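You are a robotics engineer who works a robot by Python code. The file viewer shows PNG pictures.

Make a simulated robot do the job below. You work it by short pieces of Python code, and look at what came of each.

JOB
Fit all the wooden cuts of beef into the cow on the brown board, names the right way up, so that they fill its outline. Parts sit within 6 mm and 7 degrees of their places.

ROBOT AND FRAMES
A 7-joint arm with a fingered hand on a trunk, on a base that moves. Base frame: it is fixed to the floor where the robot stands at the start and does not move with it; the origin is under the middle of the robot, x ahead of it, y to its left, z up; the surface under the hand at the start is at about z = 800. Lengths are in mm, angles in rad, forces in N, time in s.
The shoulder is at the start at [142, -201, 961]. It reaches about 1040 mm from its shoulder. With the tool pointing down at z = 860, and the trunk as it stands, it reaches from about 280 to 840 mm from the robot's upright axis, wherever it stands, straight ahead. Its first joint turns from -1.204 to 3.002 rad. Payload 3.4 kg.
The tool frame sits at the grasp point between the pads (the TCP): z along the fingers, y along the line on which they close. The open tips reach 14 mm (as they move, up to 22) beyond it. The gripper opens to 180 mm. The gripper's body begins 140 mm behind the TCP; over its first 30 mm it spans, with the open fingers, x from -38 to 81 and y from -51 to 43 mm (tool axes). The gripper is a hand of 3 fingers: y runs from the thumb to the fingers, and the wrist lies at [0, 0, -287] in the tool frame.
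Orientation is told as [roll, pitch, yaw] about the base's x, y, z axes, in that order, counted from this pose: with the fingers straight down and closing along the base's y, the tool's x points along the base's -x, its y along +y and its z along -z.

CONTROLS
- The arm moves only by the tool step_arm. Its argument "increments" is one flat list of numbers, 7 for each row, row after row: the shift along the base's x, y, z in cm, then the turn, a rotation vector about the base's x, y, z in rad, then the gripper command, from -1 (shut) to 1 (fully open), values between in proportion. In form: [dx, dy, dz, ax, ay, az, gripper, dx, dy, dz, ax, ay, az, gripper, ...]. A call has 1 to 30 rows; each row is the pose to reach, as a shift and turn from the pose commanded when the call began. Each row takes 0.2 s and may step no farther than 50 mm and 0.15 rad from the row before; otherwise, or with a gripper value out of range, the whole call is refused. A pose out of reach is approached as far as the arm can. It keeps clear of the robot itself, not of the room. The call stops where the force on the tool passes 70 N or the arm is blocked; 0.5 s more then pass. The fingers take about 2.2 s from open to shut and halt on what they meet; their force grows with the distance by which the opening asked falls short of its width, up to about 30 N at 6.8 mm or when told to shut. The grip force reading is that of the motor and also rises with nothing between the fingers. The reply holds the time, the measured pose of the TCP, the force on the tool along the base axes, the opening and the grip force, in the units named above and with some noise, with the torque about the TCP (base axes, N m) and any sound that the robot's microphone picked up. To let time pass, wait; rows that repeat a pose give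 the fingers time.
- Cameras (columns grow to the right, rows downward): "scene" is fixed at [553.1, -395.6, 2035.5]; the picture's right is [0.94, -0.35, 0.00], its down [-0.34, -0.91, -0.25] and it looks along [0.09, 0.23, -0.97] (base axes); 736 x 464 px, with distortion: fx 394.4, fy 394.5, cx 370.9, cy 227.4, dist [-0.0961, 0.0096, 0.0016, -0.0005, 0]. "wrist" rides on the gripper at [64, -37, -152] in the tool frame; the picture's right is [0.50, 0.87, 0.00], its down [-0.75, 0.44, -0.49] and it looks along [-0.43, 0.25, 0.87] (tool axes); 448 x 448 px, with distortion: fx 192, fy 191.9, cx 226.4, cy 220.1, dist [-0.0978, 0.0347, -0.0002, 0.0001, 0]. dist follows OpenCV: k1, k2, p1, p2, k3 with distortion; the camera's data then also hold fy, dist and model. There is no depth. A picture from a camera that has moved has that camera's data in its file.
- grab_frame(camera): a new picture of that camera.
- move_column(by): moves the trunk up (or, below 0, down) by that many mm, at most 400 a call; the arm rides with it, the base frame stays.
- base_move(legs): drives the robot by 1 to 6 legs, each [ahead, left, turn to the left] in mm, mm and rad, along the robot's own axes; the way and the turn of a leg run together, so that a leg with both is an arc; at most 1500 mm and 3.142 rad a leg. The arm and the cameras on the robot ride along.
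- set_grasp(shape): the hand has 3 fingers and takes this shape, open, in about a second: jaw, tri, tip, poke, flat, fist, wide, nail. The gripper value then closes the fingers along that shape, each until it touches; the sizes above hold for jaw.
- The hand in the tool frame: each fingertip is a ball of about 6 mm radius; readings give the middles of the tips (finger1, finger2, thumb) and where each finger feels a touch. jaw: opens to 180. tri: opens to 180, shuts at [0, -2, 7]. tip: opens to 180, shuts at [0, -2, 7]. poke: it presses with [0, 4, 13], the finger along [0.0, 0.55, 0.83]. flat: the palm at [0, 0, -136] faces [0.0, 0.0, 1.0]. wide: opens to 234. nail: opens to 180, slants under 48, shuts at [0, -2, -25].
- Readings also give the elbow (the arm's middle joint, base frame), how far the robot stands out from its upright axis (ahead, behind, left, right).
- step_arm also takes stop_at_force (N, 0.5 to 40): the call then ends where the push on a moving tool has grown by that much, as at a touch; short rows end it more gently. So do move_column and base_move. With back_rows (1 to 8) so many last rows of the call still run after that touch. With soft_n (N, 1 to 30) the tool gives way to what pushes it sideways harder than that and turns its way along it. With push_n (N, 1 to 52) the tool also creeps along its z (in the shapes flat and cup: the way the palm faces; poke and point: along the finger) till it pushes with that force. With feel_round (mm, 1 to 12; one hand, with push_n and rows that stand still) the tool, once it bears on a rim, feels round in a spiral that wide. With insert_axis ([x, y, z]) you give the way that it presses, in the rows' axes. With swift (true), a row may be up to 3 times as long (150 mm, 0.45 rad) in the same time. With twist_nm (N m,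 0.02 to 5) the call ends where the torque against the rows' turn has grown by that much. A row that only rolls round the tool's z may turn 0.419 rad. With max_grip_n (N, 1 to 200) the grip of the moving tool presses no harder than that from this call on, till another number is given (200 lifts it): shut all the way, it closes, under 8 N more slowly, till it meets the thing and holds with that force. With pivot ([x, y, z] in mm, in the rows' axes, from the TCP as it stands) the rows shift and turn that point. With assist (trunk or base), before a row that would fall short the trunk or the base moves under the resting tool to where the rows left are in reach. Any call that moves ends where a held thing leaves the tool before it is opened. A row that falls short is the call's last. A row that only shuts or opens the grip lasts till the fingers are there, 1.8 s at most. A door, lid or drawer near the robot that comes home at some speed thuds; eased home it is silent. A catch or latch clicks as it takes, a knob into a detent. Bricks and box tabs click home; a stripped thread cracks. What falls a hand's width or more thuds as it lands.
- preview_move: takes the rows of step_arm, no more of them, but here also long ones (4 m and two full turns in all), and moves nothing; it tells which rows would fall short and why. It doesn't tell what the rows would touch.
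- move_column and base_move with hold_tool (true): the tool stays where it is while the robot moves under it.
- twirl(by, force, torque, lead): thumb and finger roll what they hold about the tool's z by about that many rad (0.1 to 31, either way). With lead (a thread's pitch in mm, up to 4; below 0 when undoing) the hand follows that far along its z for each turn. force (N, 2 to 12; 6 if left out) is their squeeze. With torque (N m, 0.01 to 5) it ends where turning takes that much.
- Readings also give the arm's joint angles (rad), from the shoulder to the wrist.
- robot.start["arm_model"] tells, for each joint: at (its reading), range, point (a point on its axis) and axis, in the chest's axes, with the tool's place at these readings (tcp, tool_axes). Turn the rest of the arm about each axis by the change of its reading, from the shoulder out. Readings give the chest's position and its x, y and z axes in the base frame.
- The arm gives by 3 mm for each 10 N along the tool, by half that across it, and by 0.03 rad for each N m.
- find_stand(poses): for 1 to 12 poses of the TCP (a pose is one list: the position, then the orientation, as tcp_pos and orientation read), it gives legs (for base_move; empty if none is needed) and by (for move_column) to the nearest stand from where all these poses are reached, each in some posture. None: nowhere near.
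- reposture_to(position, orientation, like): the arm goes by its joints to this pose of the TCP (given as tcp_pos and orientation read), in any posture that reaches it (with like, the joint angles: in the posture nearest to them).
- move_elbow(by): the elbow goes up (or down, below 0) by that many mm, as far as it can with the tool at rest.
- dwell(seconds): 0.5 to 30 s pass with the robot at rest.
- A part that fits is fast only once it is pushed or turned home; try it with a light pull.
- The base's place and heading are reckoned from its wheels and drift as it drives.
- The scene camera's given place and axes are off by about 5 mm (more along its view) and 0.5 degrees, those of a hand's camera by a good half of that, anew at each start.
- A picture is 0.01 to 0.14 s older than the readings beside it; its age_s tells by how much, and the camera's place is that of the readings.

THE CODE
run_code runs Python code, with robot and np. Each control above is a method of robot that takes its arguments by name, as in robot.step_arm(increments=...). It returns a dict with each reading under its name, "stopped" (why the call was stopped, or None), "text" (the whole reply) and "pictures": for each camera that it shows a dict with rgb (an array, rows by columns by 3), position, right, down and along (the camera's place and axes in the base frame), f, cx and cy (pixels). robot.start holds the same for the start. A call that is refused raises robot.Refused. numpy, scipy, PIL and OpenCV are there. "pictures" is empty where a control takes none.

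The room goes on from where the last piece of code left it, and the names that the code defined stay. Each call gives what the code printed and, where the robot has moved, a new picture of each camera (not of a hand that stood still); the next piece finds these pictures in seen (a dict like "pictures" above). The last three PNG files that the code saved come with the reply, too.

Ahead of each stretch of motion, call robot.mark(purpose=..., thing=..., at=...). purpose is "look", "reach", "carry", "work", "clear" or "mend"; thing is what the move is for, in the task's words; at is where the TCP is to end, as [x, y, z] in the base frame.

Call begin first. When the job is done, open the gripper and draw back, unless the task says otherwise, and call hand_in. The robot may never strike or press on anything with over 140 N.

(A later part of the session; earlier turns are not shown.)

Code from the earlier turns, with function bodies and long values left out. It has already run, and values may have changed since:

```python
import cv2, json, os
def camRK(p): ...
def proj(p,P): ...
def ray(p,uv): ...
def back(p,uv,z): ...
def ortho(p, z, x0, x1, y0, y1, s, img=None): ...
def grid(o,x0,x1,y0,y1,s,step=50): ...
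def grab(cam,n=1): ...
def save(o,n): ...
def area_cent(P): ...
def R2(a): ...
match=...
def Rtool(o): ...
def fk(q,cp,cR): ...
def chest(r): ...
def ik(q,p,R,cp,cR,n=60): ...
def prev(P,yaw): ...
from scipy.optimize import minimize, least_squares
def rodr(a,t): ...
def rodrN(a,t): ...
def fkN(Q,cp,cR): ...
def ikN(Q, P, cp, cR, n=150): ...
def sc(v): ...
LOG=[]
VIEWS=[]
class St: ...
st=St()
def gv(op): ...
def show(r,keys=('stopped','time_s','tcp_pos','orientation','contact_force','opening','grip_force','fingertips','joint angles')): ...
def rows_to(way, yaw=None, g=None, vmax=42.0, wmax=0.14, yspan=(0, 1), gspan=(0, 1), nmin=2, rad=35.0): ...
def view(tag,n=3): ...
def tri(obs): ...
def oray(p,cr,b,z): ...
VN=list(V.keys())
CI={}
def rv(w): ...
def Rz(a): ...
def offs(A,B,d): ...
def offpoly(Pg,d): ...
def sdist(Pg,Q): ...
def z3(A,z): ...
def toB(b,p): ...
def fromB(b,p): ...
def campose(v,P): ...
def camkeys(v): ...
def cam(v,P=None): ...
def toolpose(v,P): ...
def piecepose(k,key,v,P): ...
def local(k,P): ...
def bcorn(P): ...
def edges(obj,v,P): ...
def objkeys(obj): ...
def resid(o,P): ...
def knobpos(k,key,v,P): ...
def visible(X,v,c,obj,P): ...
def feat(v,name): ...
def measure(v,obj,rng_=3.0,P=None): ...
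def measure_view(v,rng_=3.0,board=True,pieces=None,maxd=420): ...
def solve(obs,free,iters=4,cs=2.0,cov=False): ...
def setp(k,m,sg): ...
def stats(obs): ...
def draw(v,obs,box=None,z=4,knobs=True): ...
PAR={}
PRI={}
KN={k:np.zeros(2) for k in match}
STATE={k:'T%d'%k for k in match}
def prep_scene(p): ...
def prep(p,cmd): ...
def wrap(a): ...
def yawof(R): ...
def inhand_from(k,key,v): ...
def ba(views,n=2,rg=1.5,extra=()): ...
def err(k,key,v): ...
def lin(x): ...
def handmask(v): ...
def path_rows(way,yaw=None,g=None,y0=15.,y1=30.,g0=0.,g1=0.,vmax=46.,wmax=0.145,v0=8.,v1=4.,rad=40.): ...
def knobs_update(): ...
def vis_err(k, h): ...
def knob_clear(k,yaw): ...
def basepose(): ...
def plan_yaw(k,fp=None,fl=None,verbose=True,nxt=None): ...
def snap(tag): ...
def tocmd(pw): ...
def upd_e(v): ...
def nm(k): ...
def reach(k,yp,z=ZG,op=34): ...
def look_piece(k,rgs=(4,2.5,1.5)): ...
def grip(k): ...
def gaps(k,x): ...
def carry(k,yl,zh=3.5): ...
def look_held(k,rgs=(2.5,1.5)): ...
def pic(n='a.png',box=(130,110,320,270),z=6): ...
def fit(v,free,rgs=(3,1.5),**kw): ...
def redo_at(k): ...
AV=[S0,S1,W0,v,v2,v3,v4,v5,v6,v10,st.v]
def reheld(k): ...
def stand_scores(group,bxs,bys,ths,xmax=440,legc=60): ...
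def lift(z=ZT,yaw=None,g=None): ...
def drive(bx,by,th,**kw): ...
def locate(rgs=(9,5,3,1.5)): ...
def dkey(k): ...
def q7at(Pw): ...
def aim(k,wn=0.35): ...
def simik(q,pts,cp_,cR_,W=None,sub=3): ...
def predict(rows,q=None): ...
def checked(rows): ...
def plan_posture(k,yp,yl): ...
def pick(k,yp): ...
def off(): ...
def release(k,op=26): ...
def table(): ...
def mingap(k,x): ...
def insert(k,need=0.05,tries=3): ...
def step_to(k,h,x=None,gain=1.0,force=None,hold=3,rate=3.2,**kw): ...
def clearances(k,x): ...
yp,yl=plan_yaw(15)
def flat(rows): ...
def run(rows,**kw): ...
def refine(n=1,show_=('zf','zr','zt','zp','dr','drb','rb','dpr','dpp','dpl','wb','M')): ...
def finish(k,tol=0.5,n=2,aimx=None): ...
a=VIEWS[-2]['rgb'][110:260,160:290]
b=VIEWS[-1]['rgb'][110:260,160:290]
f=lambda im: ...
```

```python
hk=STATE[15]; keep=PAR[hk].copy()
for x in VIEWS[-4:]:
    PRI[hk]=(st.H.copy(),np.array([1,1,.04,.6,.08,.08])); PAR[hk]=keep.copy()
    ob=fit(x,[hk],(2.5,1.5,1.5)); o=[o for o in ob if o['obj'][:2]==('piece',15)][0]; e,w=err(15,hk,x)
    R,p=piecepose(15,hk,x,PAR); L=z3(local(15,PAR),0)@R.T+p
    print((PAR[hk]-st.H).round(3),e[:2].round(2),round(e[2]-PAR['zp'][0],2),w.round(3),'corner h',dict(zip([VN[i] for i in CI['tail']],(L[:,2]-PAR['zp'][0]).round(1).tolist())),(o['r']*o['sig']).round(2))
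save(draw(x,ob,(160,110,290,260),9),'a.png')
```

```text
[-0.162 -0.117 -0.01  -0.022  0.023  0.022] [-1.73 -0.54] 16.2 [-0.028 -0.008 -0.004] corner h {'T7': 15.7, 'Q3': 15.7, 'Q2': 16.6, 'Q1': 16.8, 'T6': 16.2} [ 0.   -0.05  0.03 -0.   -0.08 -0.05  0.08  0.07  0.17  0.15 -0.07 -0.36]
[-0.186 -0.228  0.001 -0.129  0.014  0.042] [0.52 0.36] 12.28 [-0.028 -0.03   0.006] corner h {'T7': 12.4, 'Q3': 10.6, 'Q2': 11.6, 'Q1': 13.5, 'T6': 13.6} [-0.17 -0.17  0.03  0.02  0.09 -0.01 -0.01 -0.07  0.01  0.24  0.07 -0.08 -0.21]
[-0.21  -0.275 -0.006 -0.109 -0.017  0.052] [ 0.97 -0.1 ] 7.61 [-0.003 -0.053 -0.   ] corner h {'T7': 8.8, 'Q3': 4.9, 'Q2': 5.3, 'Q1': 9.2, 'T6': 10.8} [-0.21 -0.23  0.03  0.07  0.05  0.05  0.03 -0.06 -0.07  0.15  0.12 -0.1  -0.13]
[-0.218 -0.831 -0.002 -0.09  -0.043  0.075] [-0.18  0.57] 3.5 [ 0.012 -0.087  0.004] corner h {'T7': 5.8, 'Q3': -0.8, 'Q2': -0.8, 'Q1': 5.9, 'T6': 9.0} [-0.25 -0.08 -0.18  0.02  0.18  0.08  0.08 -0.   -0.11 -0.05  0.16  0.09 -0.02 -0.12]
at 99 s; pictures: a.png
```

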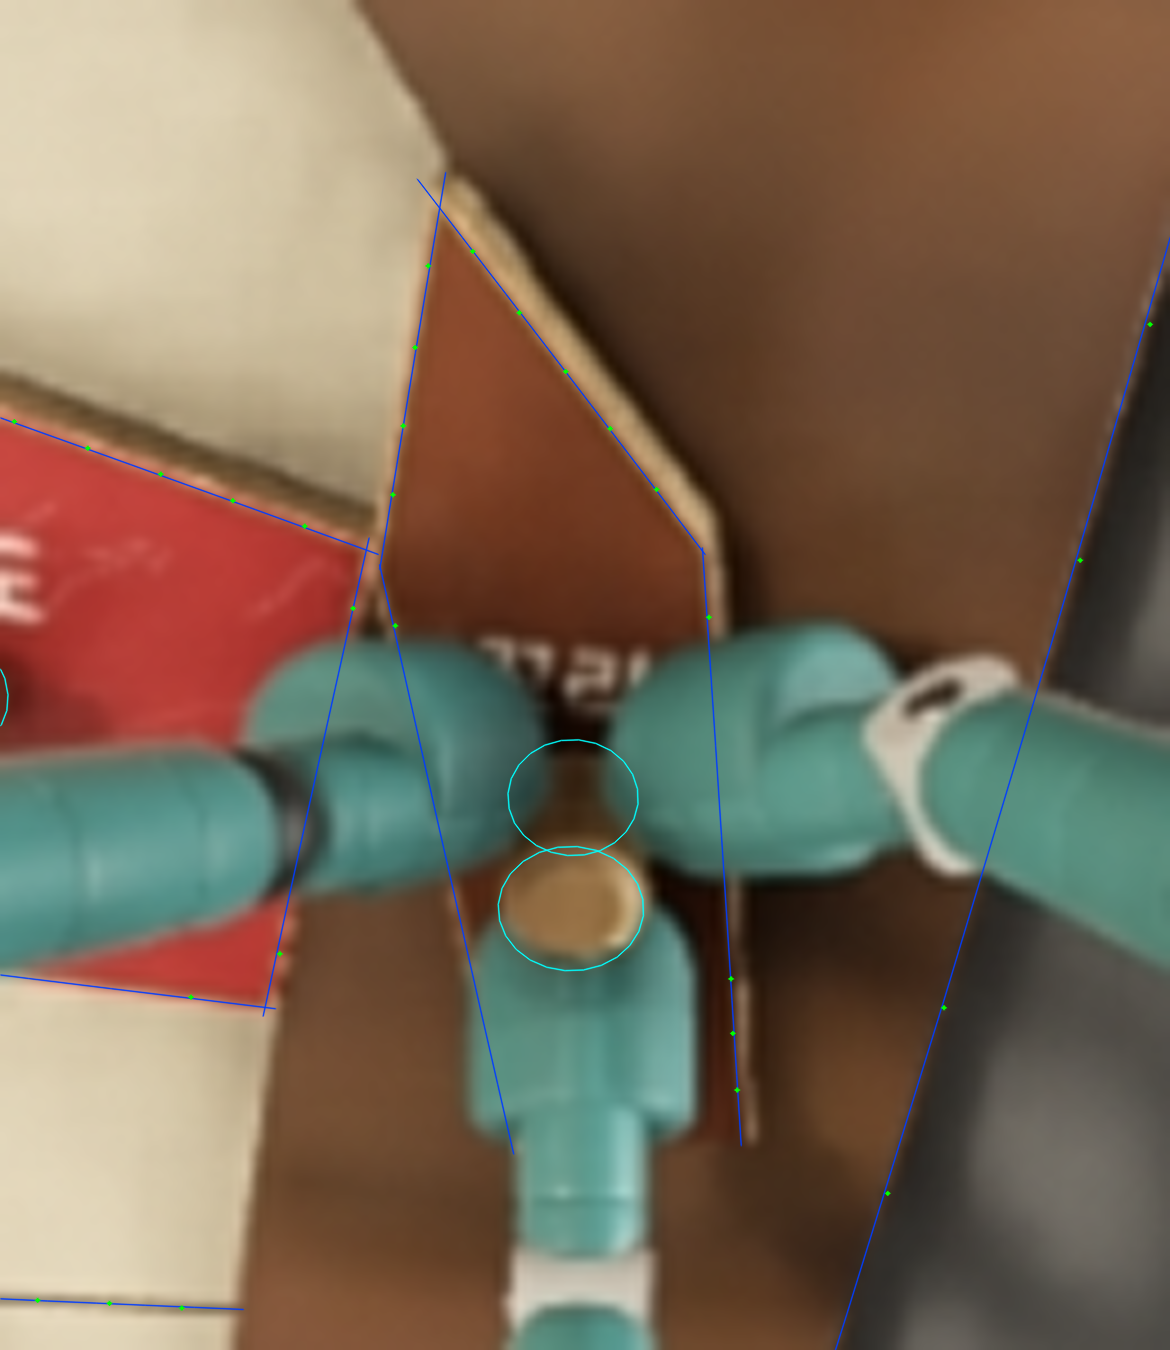

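```python
def corners(k):
    R,p=piecepose(k,STATE[k],st.v,PAR); L=z3(local(k,PAR),0)@R.T+p
    return dict(zip([VN[i] for i in CI[match[k][0]]],(L[:,2]-PAR['zp'][0]).round(1).tolist()))
robot.mark(purpose='mend',thing=nm(15),at=[float(st.p[0]),float(st.p[1]),float(st.p[2]+13)])
p1=st.p+[0,0,13.0]
r=run([(st.p+[0,0,5],st.yaw,st.g),(st.p+[0,0,10],st.yaw,st.g),(p1,st.yaw,st.g),(p1,st.yaw,st.g),(p1,st.yaw,st.g)])
look_held(15); print(corners(15))
a=VIEWS[-4]['rgb'][110:260,160:290]; b=VIEWS[-1]['rgb'][110:260,160:290]; save(np.hstack([f(a),f(b)]),'a.png')
```

```text
held 15 x [ 1.455  0.428 -0.03 ] aim [ 0.  -0.1  0. ] h 12.08 tilt [ 0.004 -0.04 ] gaps {'rim': -1.82, 14: 1.92} dH [-0.152 -0.7   -0.036 -0.109 -0.018  0.038] n 12 e [ 0.3 -1.8  2.2] F [-0.8, 0.5, 0.1]
{'T7': 13.1, 'Q3': 10.1, 'Q2': 10.2, 'Q1': 13.2, 'T6': 14.6}
at 100 s; pictures: scene, wrist, a.png
```

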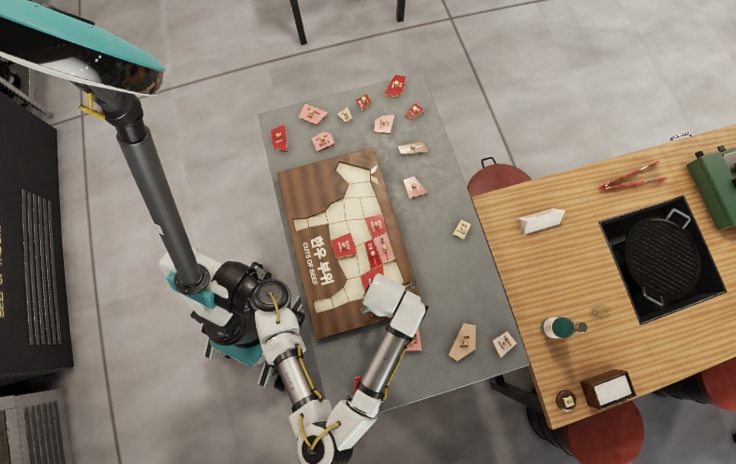

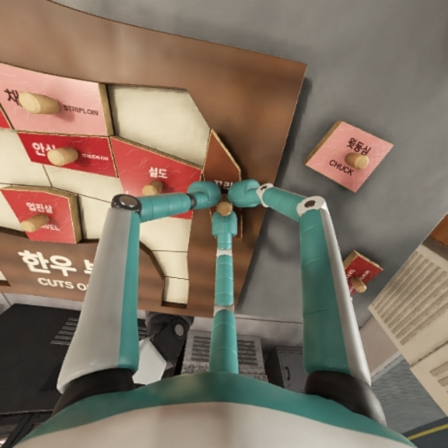

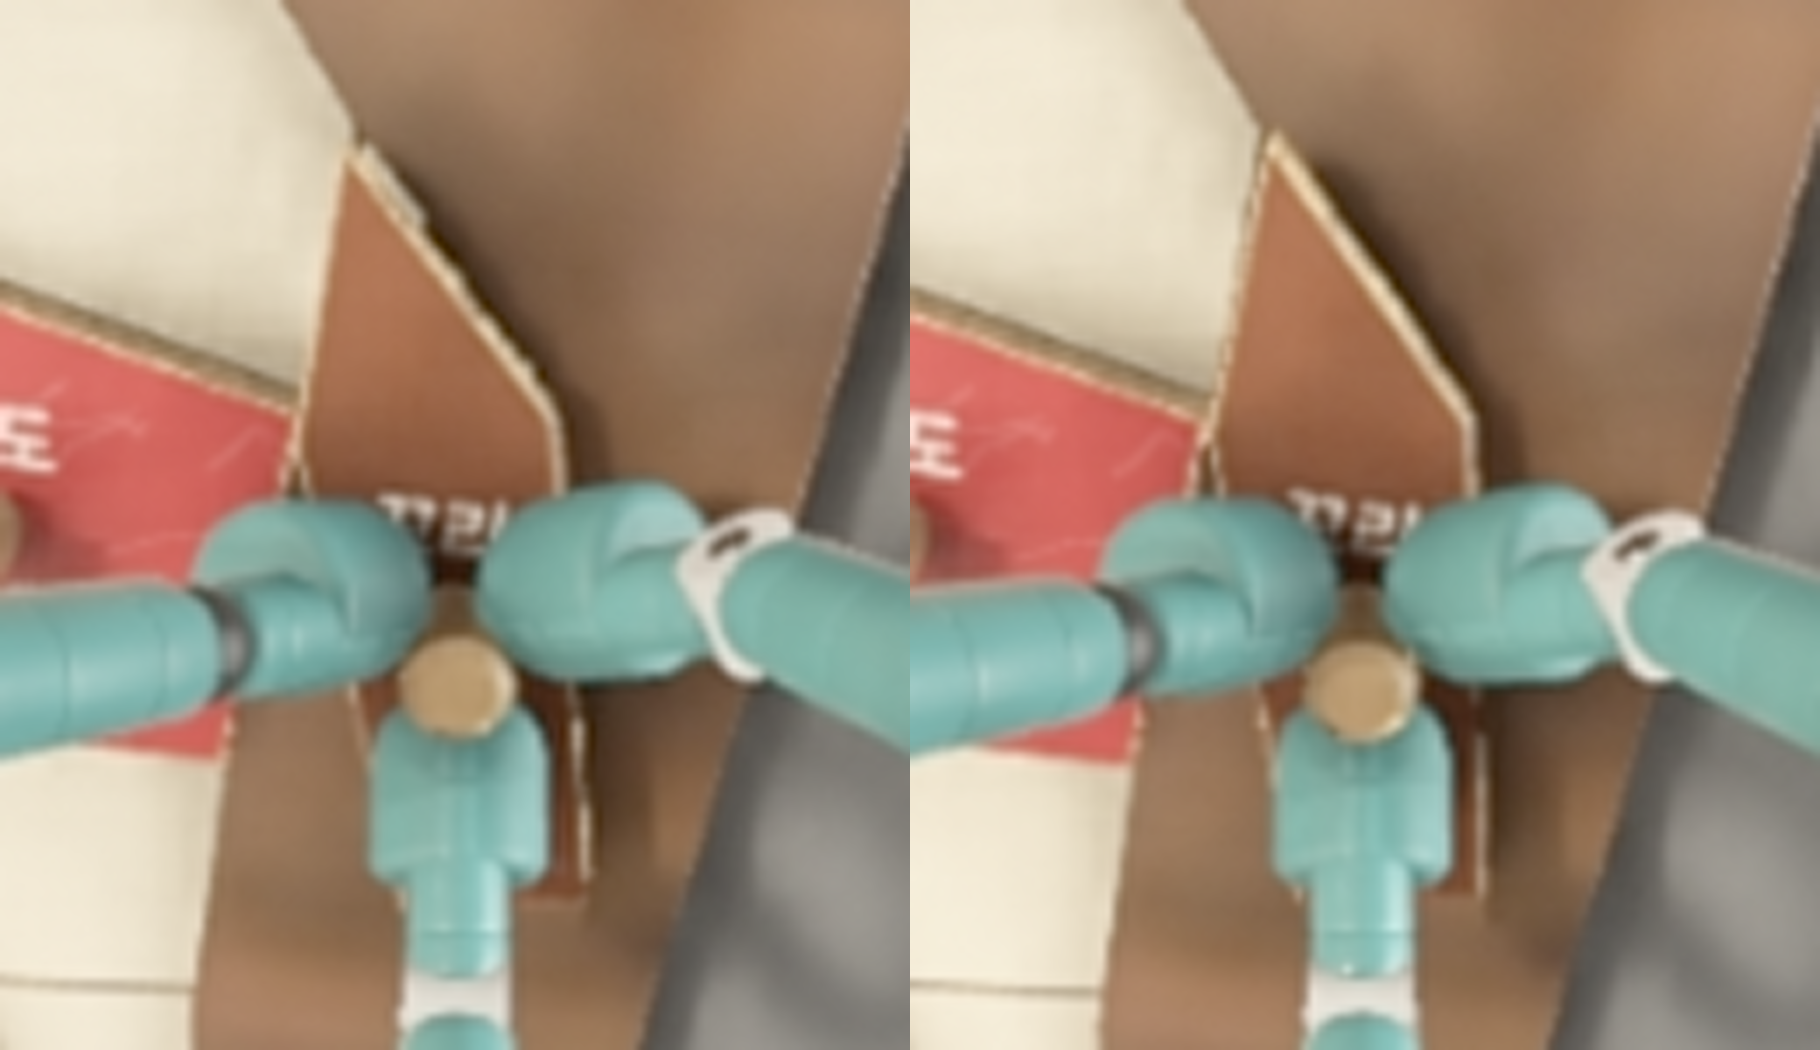

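```python
KHH=19.5; KH3={}
def head_px(v,guess):
    im=v['rgb'].astype(np.float32); F=(im[...,0]-im[...,1])/(im.sum(2)+60)*400; c=np.array(guess,float); rr=np.arange(4.5,12,0.25); rad=8.0
    for it in range(3):
        pts=[]
        for a in np.radians(np.arange(0,360,8)):
            d=np.array([np.cos(a),np.sin(a)]); G=(c+rr[:,None]*d*[1,HR[1]/HR[0]]).astype(np.float32)[None]
            pr=cv2.remap(F,G[...,0],G[...,1],cv2.INTER_CUBIC)[0]
            if pr[:4].mean()<10 or pr[-8:].min()>-15 or pr[-8:].max()>0: continue
            lv=0.5*(pr[:4].mean()+pr[-8:].mean()); j=np.argmax(pr<lv)
            if j==0: continue
            t=(pr[j-1]-lv)/(pr[j-1]-pr[j]); pts.append(G[0,j-1]*(1-t)+G[0,j]*t)
        pts=np.array(pts)
        if len(pts)<10: return None
        s_=least_squares(lambda p:np.hypot((pts[:,0]-p[0]),(pts[:,1]-p[1])*HR[0]/HR[1])-p[2],[*c,rad],loss='cauchy',f_scale=.2); c=s_.x[:2]; rad=s_.x[2]
    return c,rad,len(pts),np.std(s_.fun)
HR=(8.,7.6)
for x in VIEWS:
    if x['tag'].startswith(('grip','held','over','low','in19c')):
        k=[j for j,key in x['state'].items() if key[0] in'FH'][0]; key=x['state'][k]
        if key[0]=='H' and k!=15: continue
        keep=PAR[key].copy(); pr_=PRI[key]; 
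        if key[0]=='H': PRI[key]=(pr_[0],np.array([1,1,.04,.3,.02,.02]))
        ob=fit(x,[key],(2,1.5)); R,t=piecepose(k,key,x,PAR); g=proj(cam(x),R@np.r_[KN[k],KHH]+t); h=head_px(x,g)
        print(x['tag'],None if h is None else ((h[0]-g).round(2),round(h[1],2),h[2],round(h[3],2)),PAR[key][4:].round(3)); PAR[key]=keep; PRI[key]=pr_
```

```text
grip19 (array([ 0.48, -0.31]), np.float64(8.42), 29, np.float64(0.33)) [-0.01  -0.004]
grip21 (array([ 0.95, -0.57]), np.float64(9.09), 28, np.float64(0.25)) [0.002 0.   ]
grip10 (array([ 0.14, -0.17]), np.float64(8.82), 28, np.float64(0.34)) [-0.007  0.003]
grip12 (array([ 0.48, -0.95]), np.float64(8.76), 28, np.float64(0.26)) [-0.003  0.007]
grip14 (array([ 0.69, -0.28]), np.float64(9.07), 28, np.float64(0.31)) [ 0.009 -0.003]
grip15 (array([ 0.97, -0.36]), np.float64(8.76), 30, np.float64(0.38)) [-0.003  0.   ]
grip15 (array([ 0.94, -0.51]), np.float64(8.77), 31, np.float64(0.33)) [ 0. -0.]
held15 (array([ 1.4, -0.3]), np.float64(8.56), 31, np.float64(0.35)) [ 0.    -0.007]
held15 (array([ 1.16, -0.6 ]), np.float64(8.58), 31, np.float64(0.29)) [-0.001 -0.005]
held15 (array([ 1.17, -0.5 ]), np.float64(8.68), 30, np.float64(0.27)) [-0.004 -0.003]
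held15 (array([0.47, 0.34]), np.float64(8.84), 31, np.float64(0.32)) [-0.007 -0.001]
held15 (array([ 1.06, -0.07]), np.float64(8.66), 30, np.float64(0.31)) [-0.003 -0.005]
at 100 s; pictures: none, as the robot has not moved
```

```python
_resid=resid; _objkeys=objkeys; _measure_view=measure_view; _draw=draw
HB={}
def head_pred(k,key,v,P):
    R,t=piecepose(k,key,v,P); return proj(cam(v,P),R@np.r_[KN[k],KHH]+t)
def resid(o,P):
    if o['obj'][0]=='head': return (head_pred(*o['obj'][1:],o['v'],P)+HB.get(o['obj'][1],[.6,-.45])-o['c'])/o['sig']
    return _resid(o,P)
def objkeys(obj): return [obj[2]] if obj[0]=='head' else _objkeys(obj)
def measure_view(v,rng_=3.0,**kw):
    ob=_measure_view(v,rng_,**kw)
    for k,key in v['state'].items():
        if key[0]=='H' and k in HB and v['kind']=='wrist':
            h=head_px(v,head_pred(k,key,v,PAR)+HB[k])
            if h is not None and h[3]<0.6: ob.append(dict(v=v,obj=('head',k,key),c=h[0],sig=np.array([.25,.2]),i=np.zeros(0,int)))
    return ob
def draw(v,obs,*a,**kw): return _draw(v,[o for o in obs if o['obj'][0]!='head'],*a,**kw)
def set_head(k,v):
    g=head_pred(k,v['state'][k],v,PAR); h=head_px(v,g+[.6,-.45])
    if h is not None and h[3]<0.6: HB[k]=h[0]-g
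    return HB.get(k)
gv_=[x for x in VIEWS if x['tag']=='grip15'][-1]; fit(gv_,[gv_['state'][15]],(1.5,)); print(set_head(15,gv_))
HS=np.array([.8,.8,.03,.4,.035,.035]); keep=PAR[hk].copy()
for x in VIEWS[-5:]:
    PRI[hk]=(st.H.copy(),HS); PAR[hk]=keep.copy(); st.v=x
    ob=fit(x,[hk],(2.5,1.5,1.5)); e,w=err(15,hk,x)
    print((PAR[hk]-st.H).round(3),e[:2].round(2),round(e[2]-PAR['zp'][0],2),w.round(3),corners(15),[o['r'].round(1) for o in ob if o['obj'][0]=='head'])
```

```text
[ 0.9366 -0.506 ]
[-0.138 -0.028 -0.01  -0.001 -0.015  0.004] [-1.79 -0.61] 16.23 [ 0.014 -0.007 -0.004] {'T7': 16.7, 'Q3': 16.0, 'Q2': 15.6, 'Q1': 16.3, 'T6': 16.9} [array([-0.2, -0.1])]
[-0.065 -0.169  0.002 -0.083 -0.007 -0.002] [0.38 0.36] 12.32 [0.009 0.002 0.008] {'T7': 12.5, 'Q3': 12.4, 'Q2': 12.2, 'Q1': 12.2, 'T6': 12.4} [array([-0.1,  0.1])]
[-0.019 -0.233 -0.003 -0.064 -0.012  0.005] [ 0.78 -0.06] 7.66 [ 0.011 -0.008  0.002] {'T7': 8.1, 'Q3': 7.3, 'Q2': 7.0, 'Q1': 7.8, 'T6': 8.3} [array([-0.1,  0.1])]
[-0.007 -0.759 -0.001  0.107 -0.011  0.058] [-0.4   0.59] 3.69 [-0.011 -0.058  0.005] {'T7': 4.8, 'Q3': 0.7, 'Q2': 1.3, 'Q1': 5.5, 'T6': 7.1} [array([ 0.3, -0.4])]
[-0.075 -0.639 -0.035  0.013 -0.018  0.021] [1.36 0.4 ] 12.2 [ 0.01  -0.024 -0.029] {'T7': 13.0, 'Q3': 11.0, 'Q2': 10.8, 'Q1': 12.8, 'T6': 13.9} [array([-0. , -0.2])]
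at 100 s; pictures: none, as the robot has not moved
```

```python
s2=open('lib2.py').read()
c_src=s2[s2.index('def carry('):s2.index('def step_to(')].replace("[.4,.4,.02,.35,.01,.01]","HS").replace("'tilt',w[:2].round(3)","'tilt',w[:2].round(3),'lo/hi',min(corners(k).values()),max(corners(k).values())").replace("    H=st.H;","    set_head(k,st.v); H=st.H;")
exec(c_src)
st.tt=np.zeros(2)
def level(k,gain=0.8):
    w=st.w[:2]*gain; st.t0=w.copy(); st.tt=st.tt-w; st.x[:2]+=np.array([w[1],-w[0]])*20
reheld(15); st.w=err(15,hk,st.v)[1]; st.w[0]*=0.3; st.aim=np.array([-0.05,0.3,0.003]); print(gaps(15,st.aim))
level(15); step_to(15,12.6,gain=0.9)
```

```text
[ 1.3554  0.404  -0.0291] 12.20305165430318 {'rim': -1.71, 14: 1.82}
{'rim': 0.12, 14: 0.32}
  dq [ -9 -11   2 -14   9  19 -30] cmd [-0.916 -0.051  0.029] 0.4
 held 15 x [ 0.229 -0.647  0.015] aim [-0.05   0.3    0.003] h 12.76 tilt [-0.023  0.014] lo/hi 11.5 14.0 gaps {'rim': -0.92, 14: 0.96} dH [-0.241 -0.639 -0.019 -0.064  0.016  0.019] n 13 e [ 0.4 -2.6  2.5] F [-0.2, 0.1, 0.1]
at 102 s; pictures: scene, wrist
```

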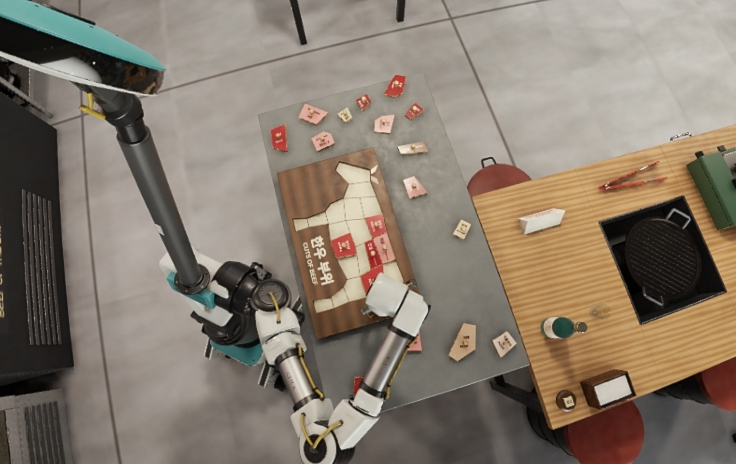

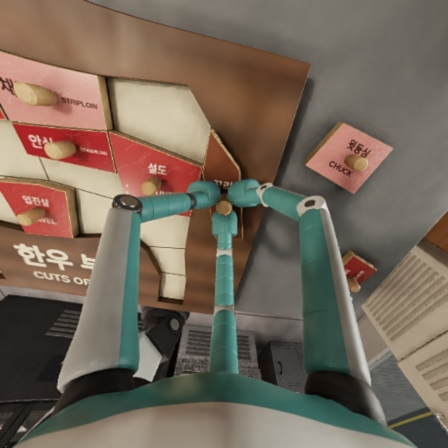

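```python
step_to(15,12.5,gain=0.85); pic()
```

```text
dq [-3  0  2  3 -2 -5 17] cmd [-0.238  0.805 -0.011] -0.3
 held 15 x [ 0.66   0.078 -0.001] aim [-0.05   0.3    0.003] h 12.46 tilt [-0.024  0.008] lo/hi 11.5 13.4 gaps {'rim': 0.07, 14: 0.59} dH [-0.264 -0.678 -0.02  -0.045  0.014  0.021] n 13 e [ 0.9 -2.7  2.4] F [0.0, -0.3, -0.3]
at 103 s; pictures: scene, wrist, a.png
```

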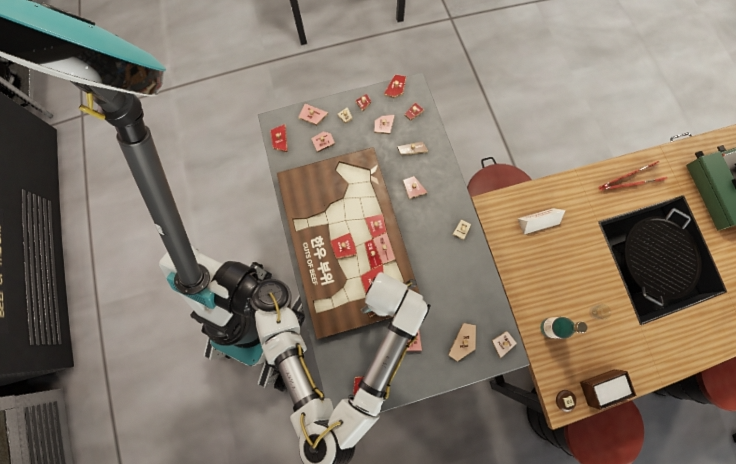

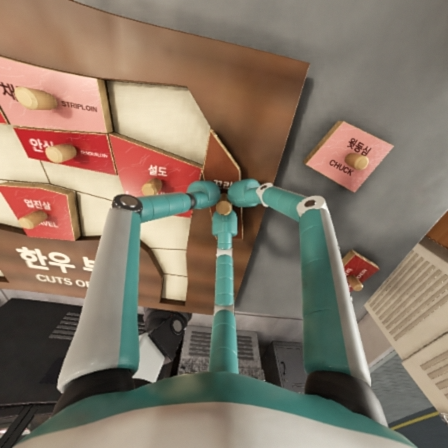

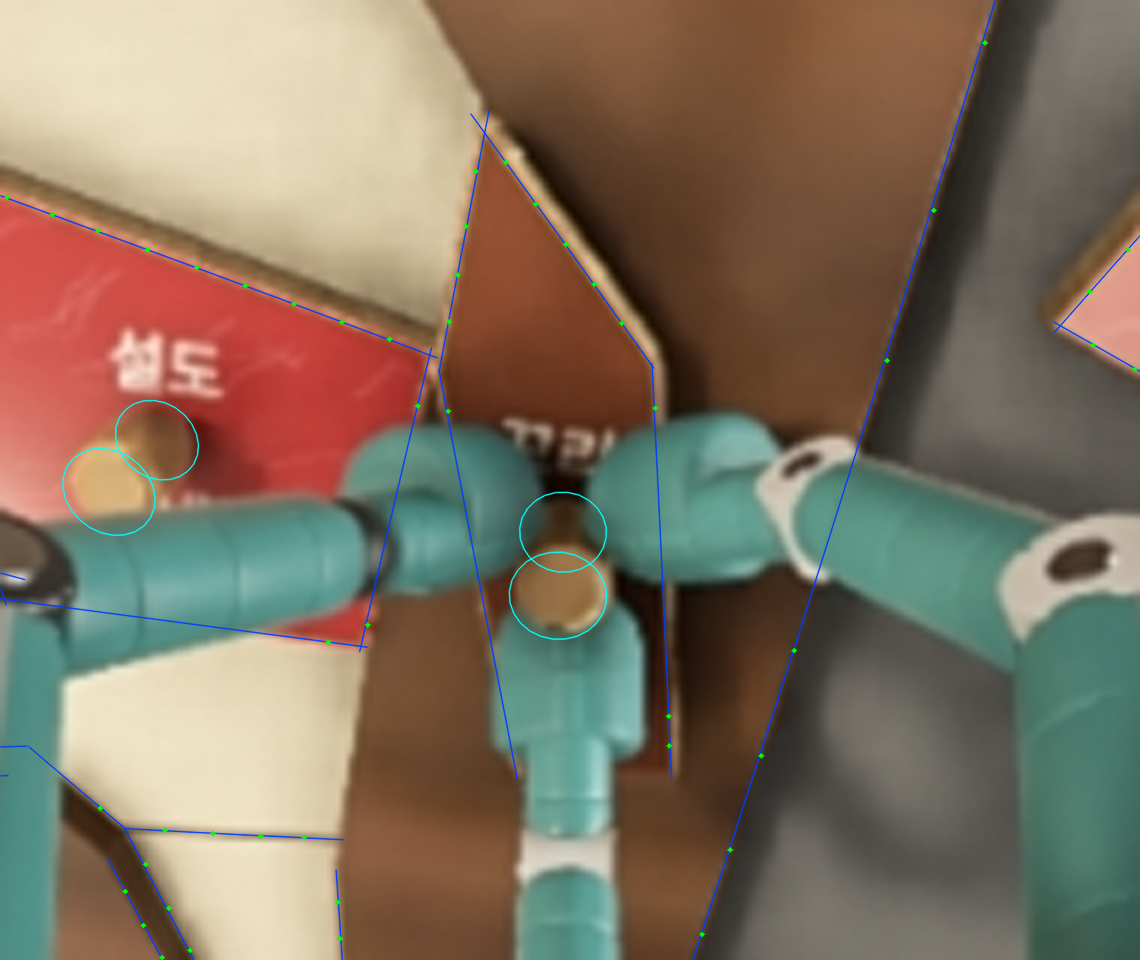

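```python
step_to(15,6.3,x=np.array([-0.45,0.65,0.003]),gain=1.0,force=4,rate=1.6,hold=2); print(corners(15),st.r.get('mean force'),st.r['torque']); pic()
```

```text
dq [  3   2 -14  11  -7 -13   4] cmd [-1.11   0.572  0.004] -6.2
 held 15 x [-0.553  0.783 -0.001] aim [-0.05   0.3    0.003] h 7.05 tilt [-0.026  0.023] lo/hi 5.1 8.8 gaps {'rim': -0.45, 14: 0.01} dH [-0.151 -0.545 -0.02  -0.097  0.022  0.009] n 12 e [ 1.  -2.5  3.2] F [0.5, 0.4, 0.6]
{'T7': 5.9, 'Q3': 8.1, 'Q2': 8.8, 'Q1': 6.7, 'T6': 5.1} [0.1, 0.0, -0.41] [0.05, 0.0, -0.05]
at 104 s; pictures: scene, wrist, a.png
```

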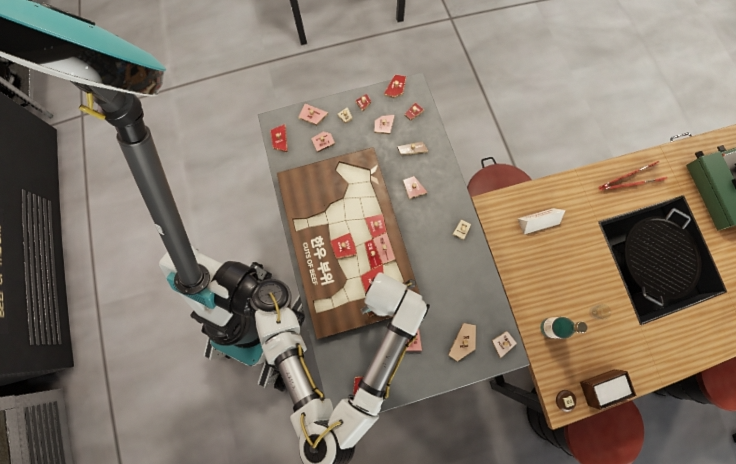

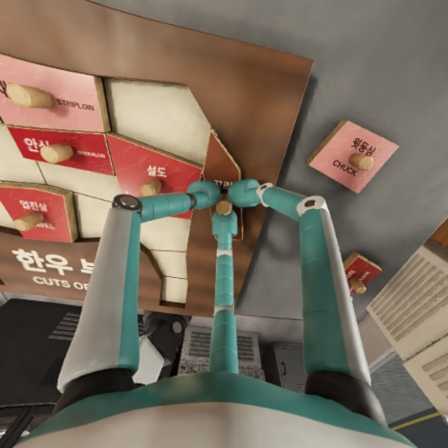

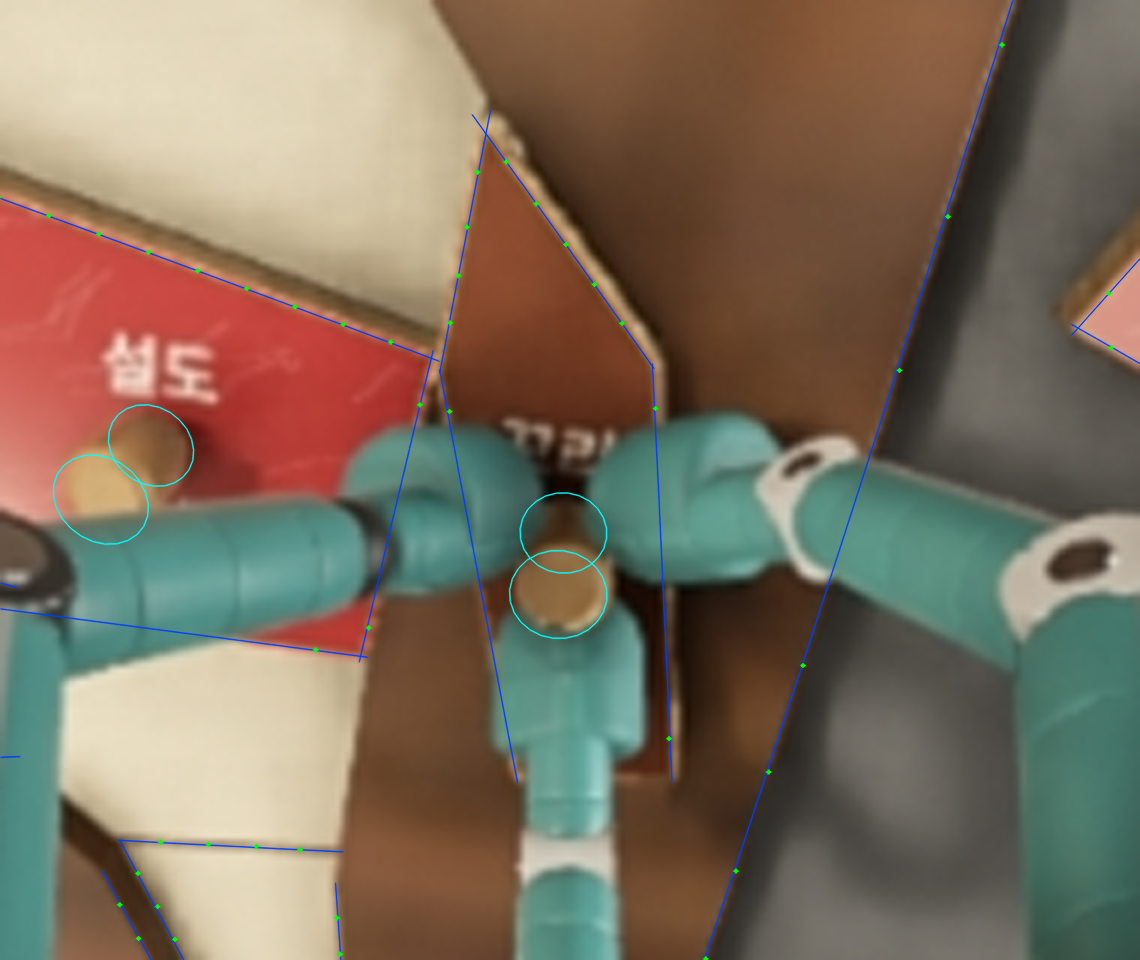

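```python
step_to(15,4.2,x=np.array([0.1,0.25,0.002]),gain=1.0,force=3,rate=1.0,hold=2); print(corners(15),st.r.get('mean force'),st.r['torque']); pic()
```

```text
dq [ 2 -2 -7  1 -5 -1 -9] cmd [ 0.653 -0.533  0.003] -2.9
 held 15 x [-0.238  0.593 -0.   ] aim [-0.05   0.3    0.003] h 4.39 tilt [-0.034  0.061] lo/hi 0.0 8.1 gaps {'rim': -0.15, 14: 0.13} dH [-0.157 -0.61  -0.028 -0.171  0.044 -0.021] n 13 e [ 0.7 -2.2  3.5] F [1.8, -0.1, 0.3]
{'T7': 2.2, 'Q3': 7.3, 'Q2': 8.1, 'Q1': 3.0, 'T6': 0.0} [1.37, 0.77, 0.69] [0.0, 0.02, 0.0]
at 105 s; pictures: scene, wrist, a.png
```

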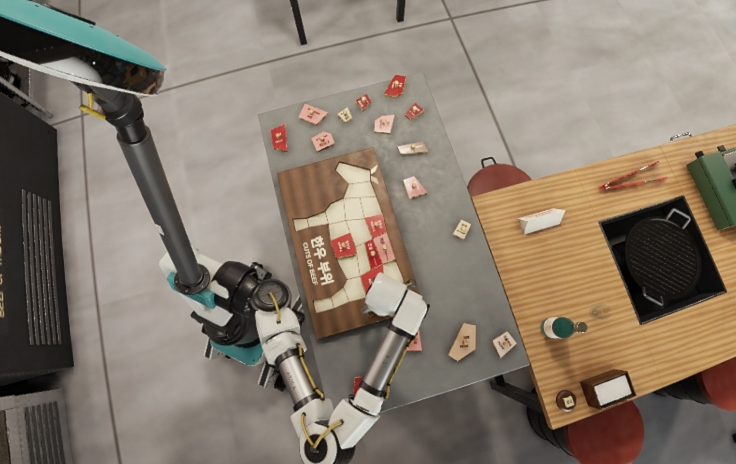

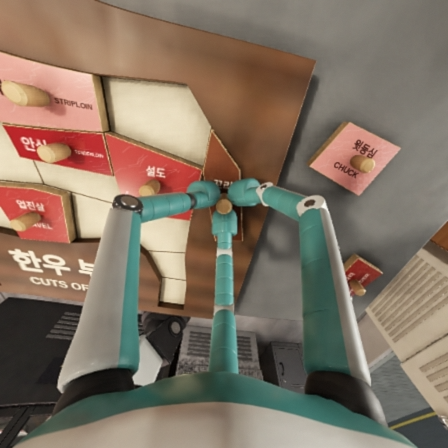

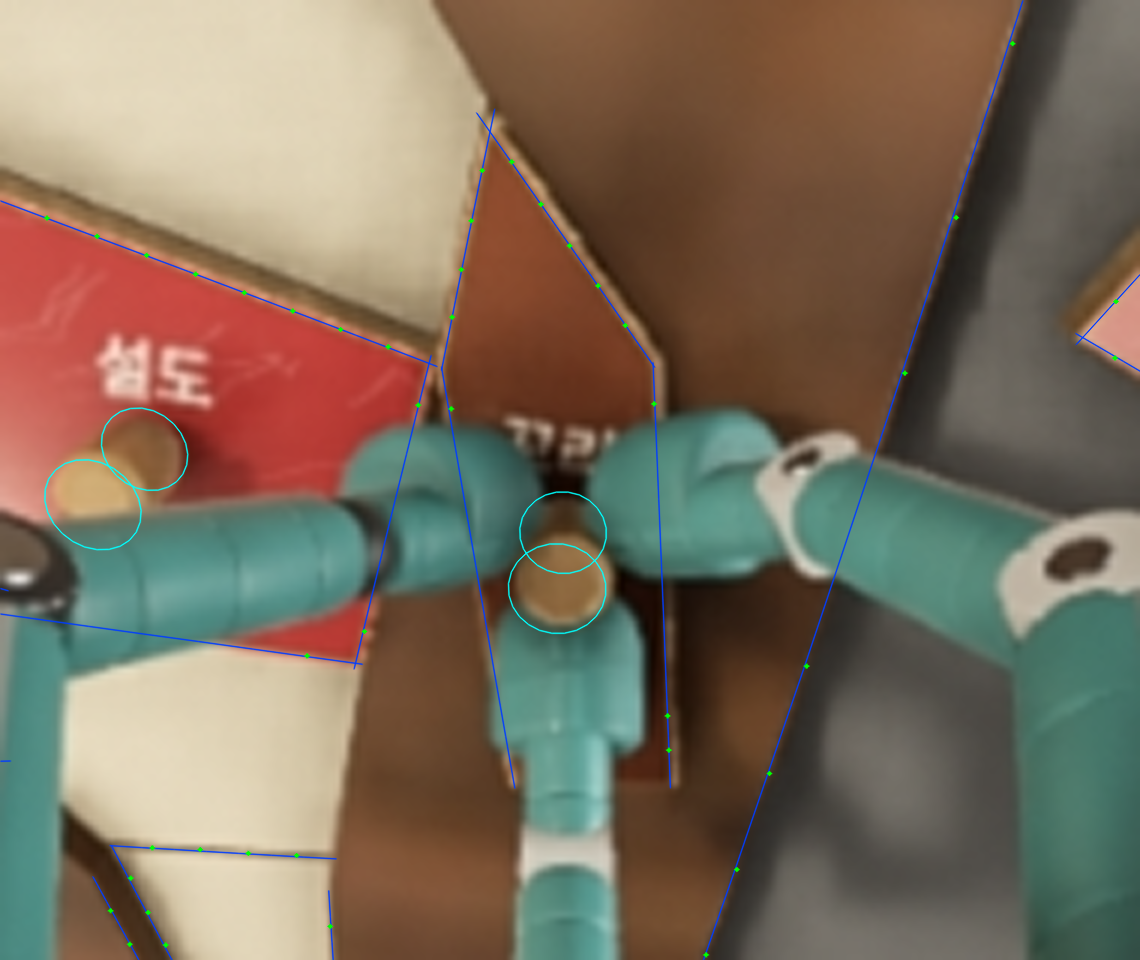

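```python
step_to(15,3.6,x=np.array([0.8,0.25,0.0]),gain=1.0,hold=3); print(corners(15),st.r.get('mean force'),st.r['torque']); pic()
```

```text
dq [-2 -1 -2  0 -2 -2  2] cmd [ 1.038 -0.343  0.   ] -0.8
 held 15 x [-0.049  0.706  0.001] aim [-0.05   0.3    0.003] h 3.67 tilt [-0.034  0.065] lo/hi -1.0 7.5 gaps {'rim': -0.22, 14: -0.04} dH [-0.01  -0.468 -0.026 -0.2    0.045 -0.026] n 12 e [ 0.  -1.7  3.6] F [0.5, 0.5, 2.1]
{'T7': 1.3, 'Q3': 6.8, 'Q2': 7.5, 'Q1': 2.2, 'T6': -1.0} [1.03, -0.05, 2.1] [0.0, -0.01, 0.03]
at 106 s; pictures: scene, wrist, a.png
```

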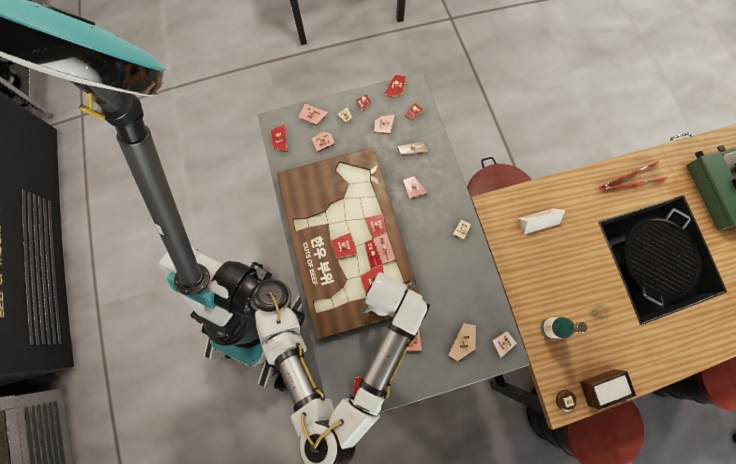

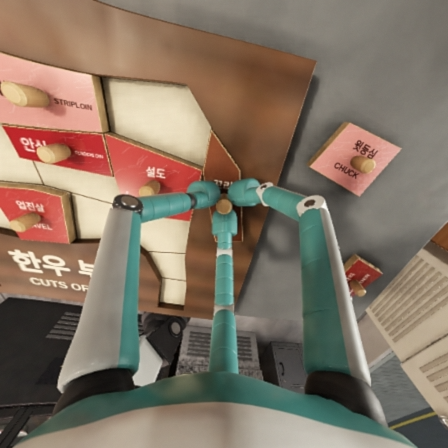

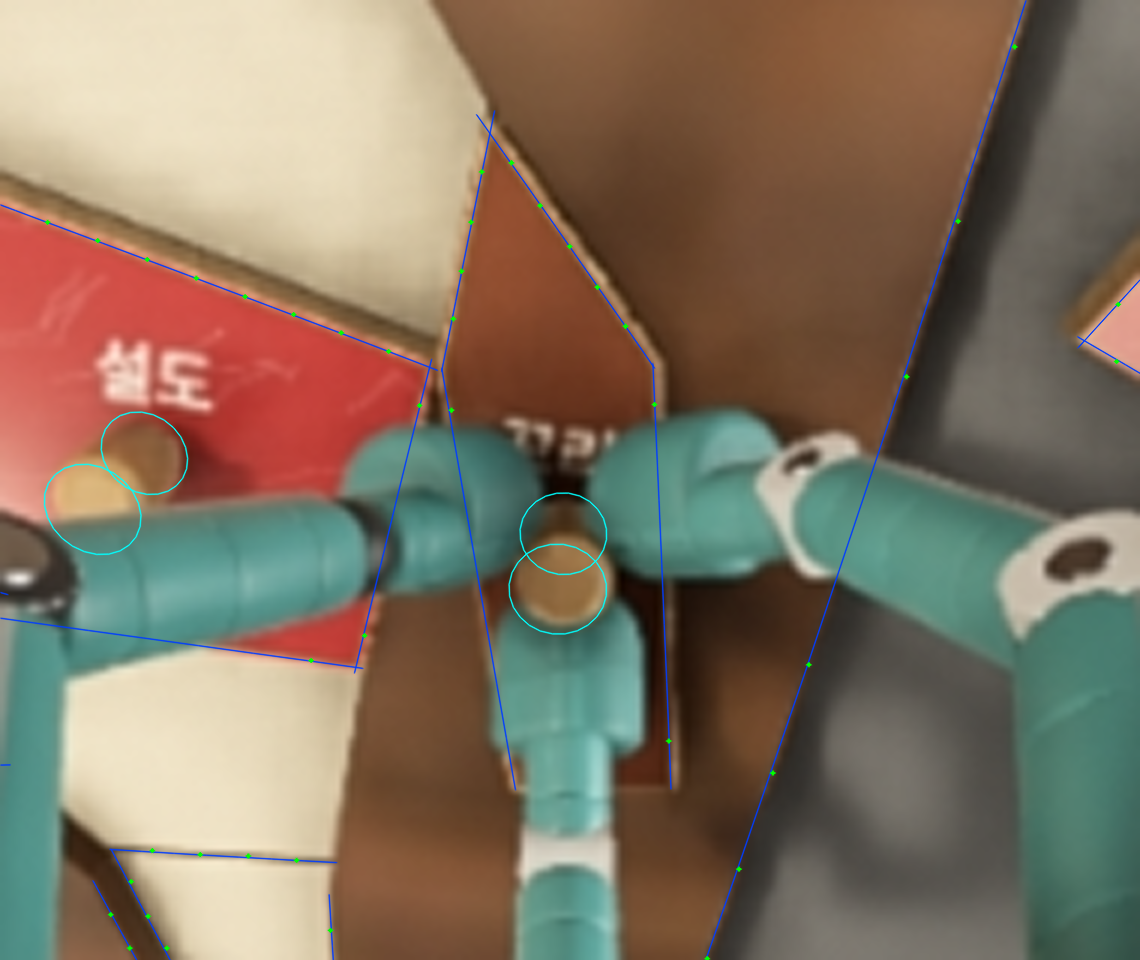

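```python
step_to(15,4.0,x=np.array([1.2,0.35,0.002]),gain=1.0,hold=3); print(corners(15),st.r.get('mean force'),st.r['torque']); pic()
```

```text
dq [ 0 -4 -2 -3 -2 -2 -2] cmd [ 1.249 -0.356  0.001] 0.3
 held 15 x [1.221 0.803 0.009] aim [-0.05   0.3    0.003] h 2.92 tilt [-0.017  0.05 ] lo/hi -0.5 5.7 gaps {'rim': 0.17, 14: 0.46} dH [ 0.059 -0.513 -0.019 -0.144  0.023 -0.018] n 12 e [ 0.1 -1.3  2.5] F [-0.5, 0.3, -0.6]
{'T7': 1.3, 'Q3': 5.4, 'Q2': 5.7, 'Q1': 1.6, 'T6': -0.5} [-0.23, -0.1, 0.06] [0.0, 0.02, 0.0]
at 107 s; pictures: scene, wrist, a.png
```

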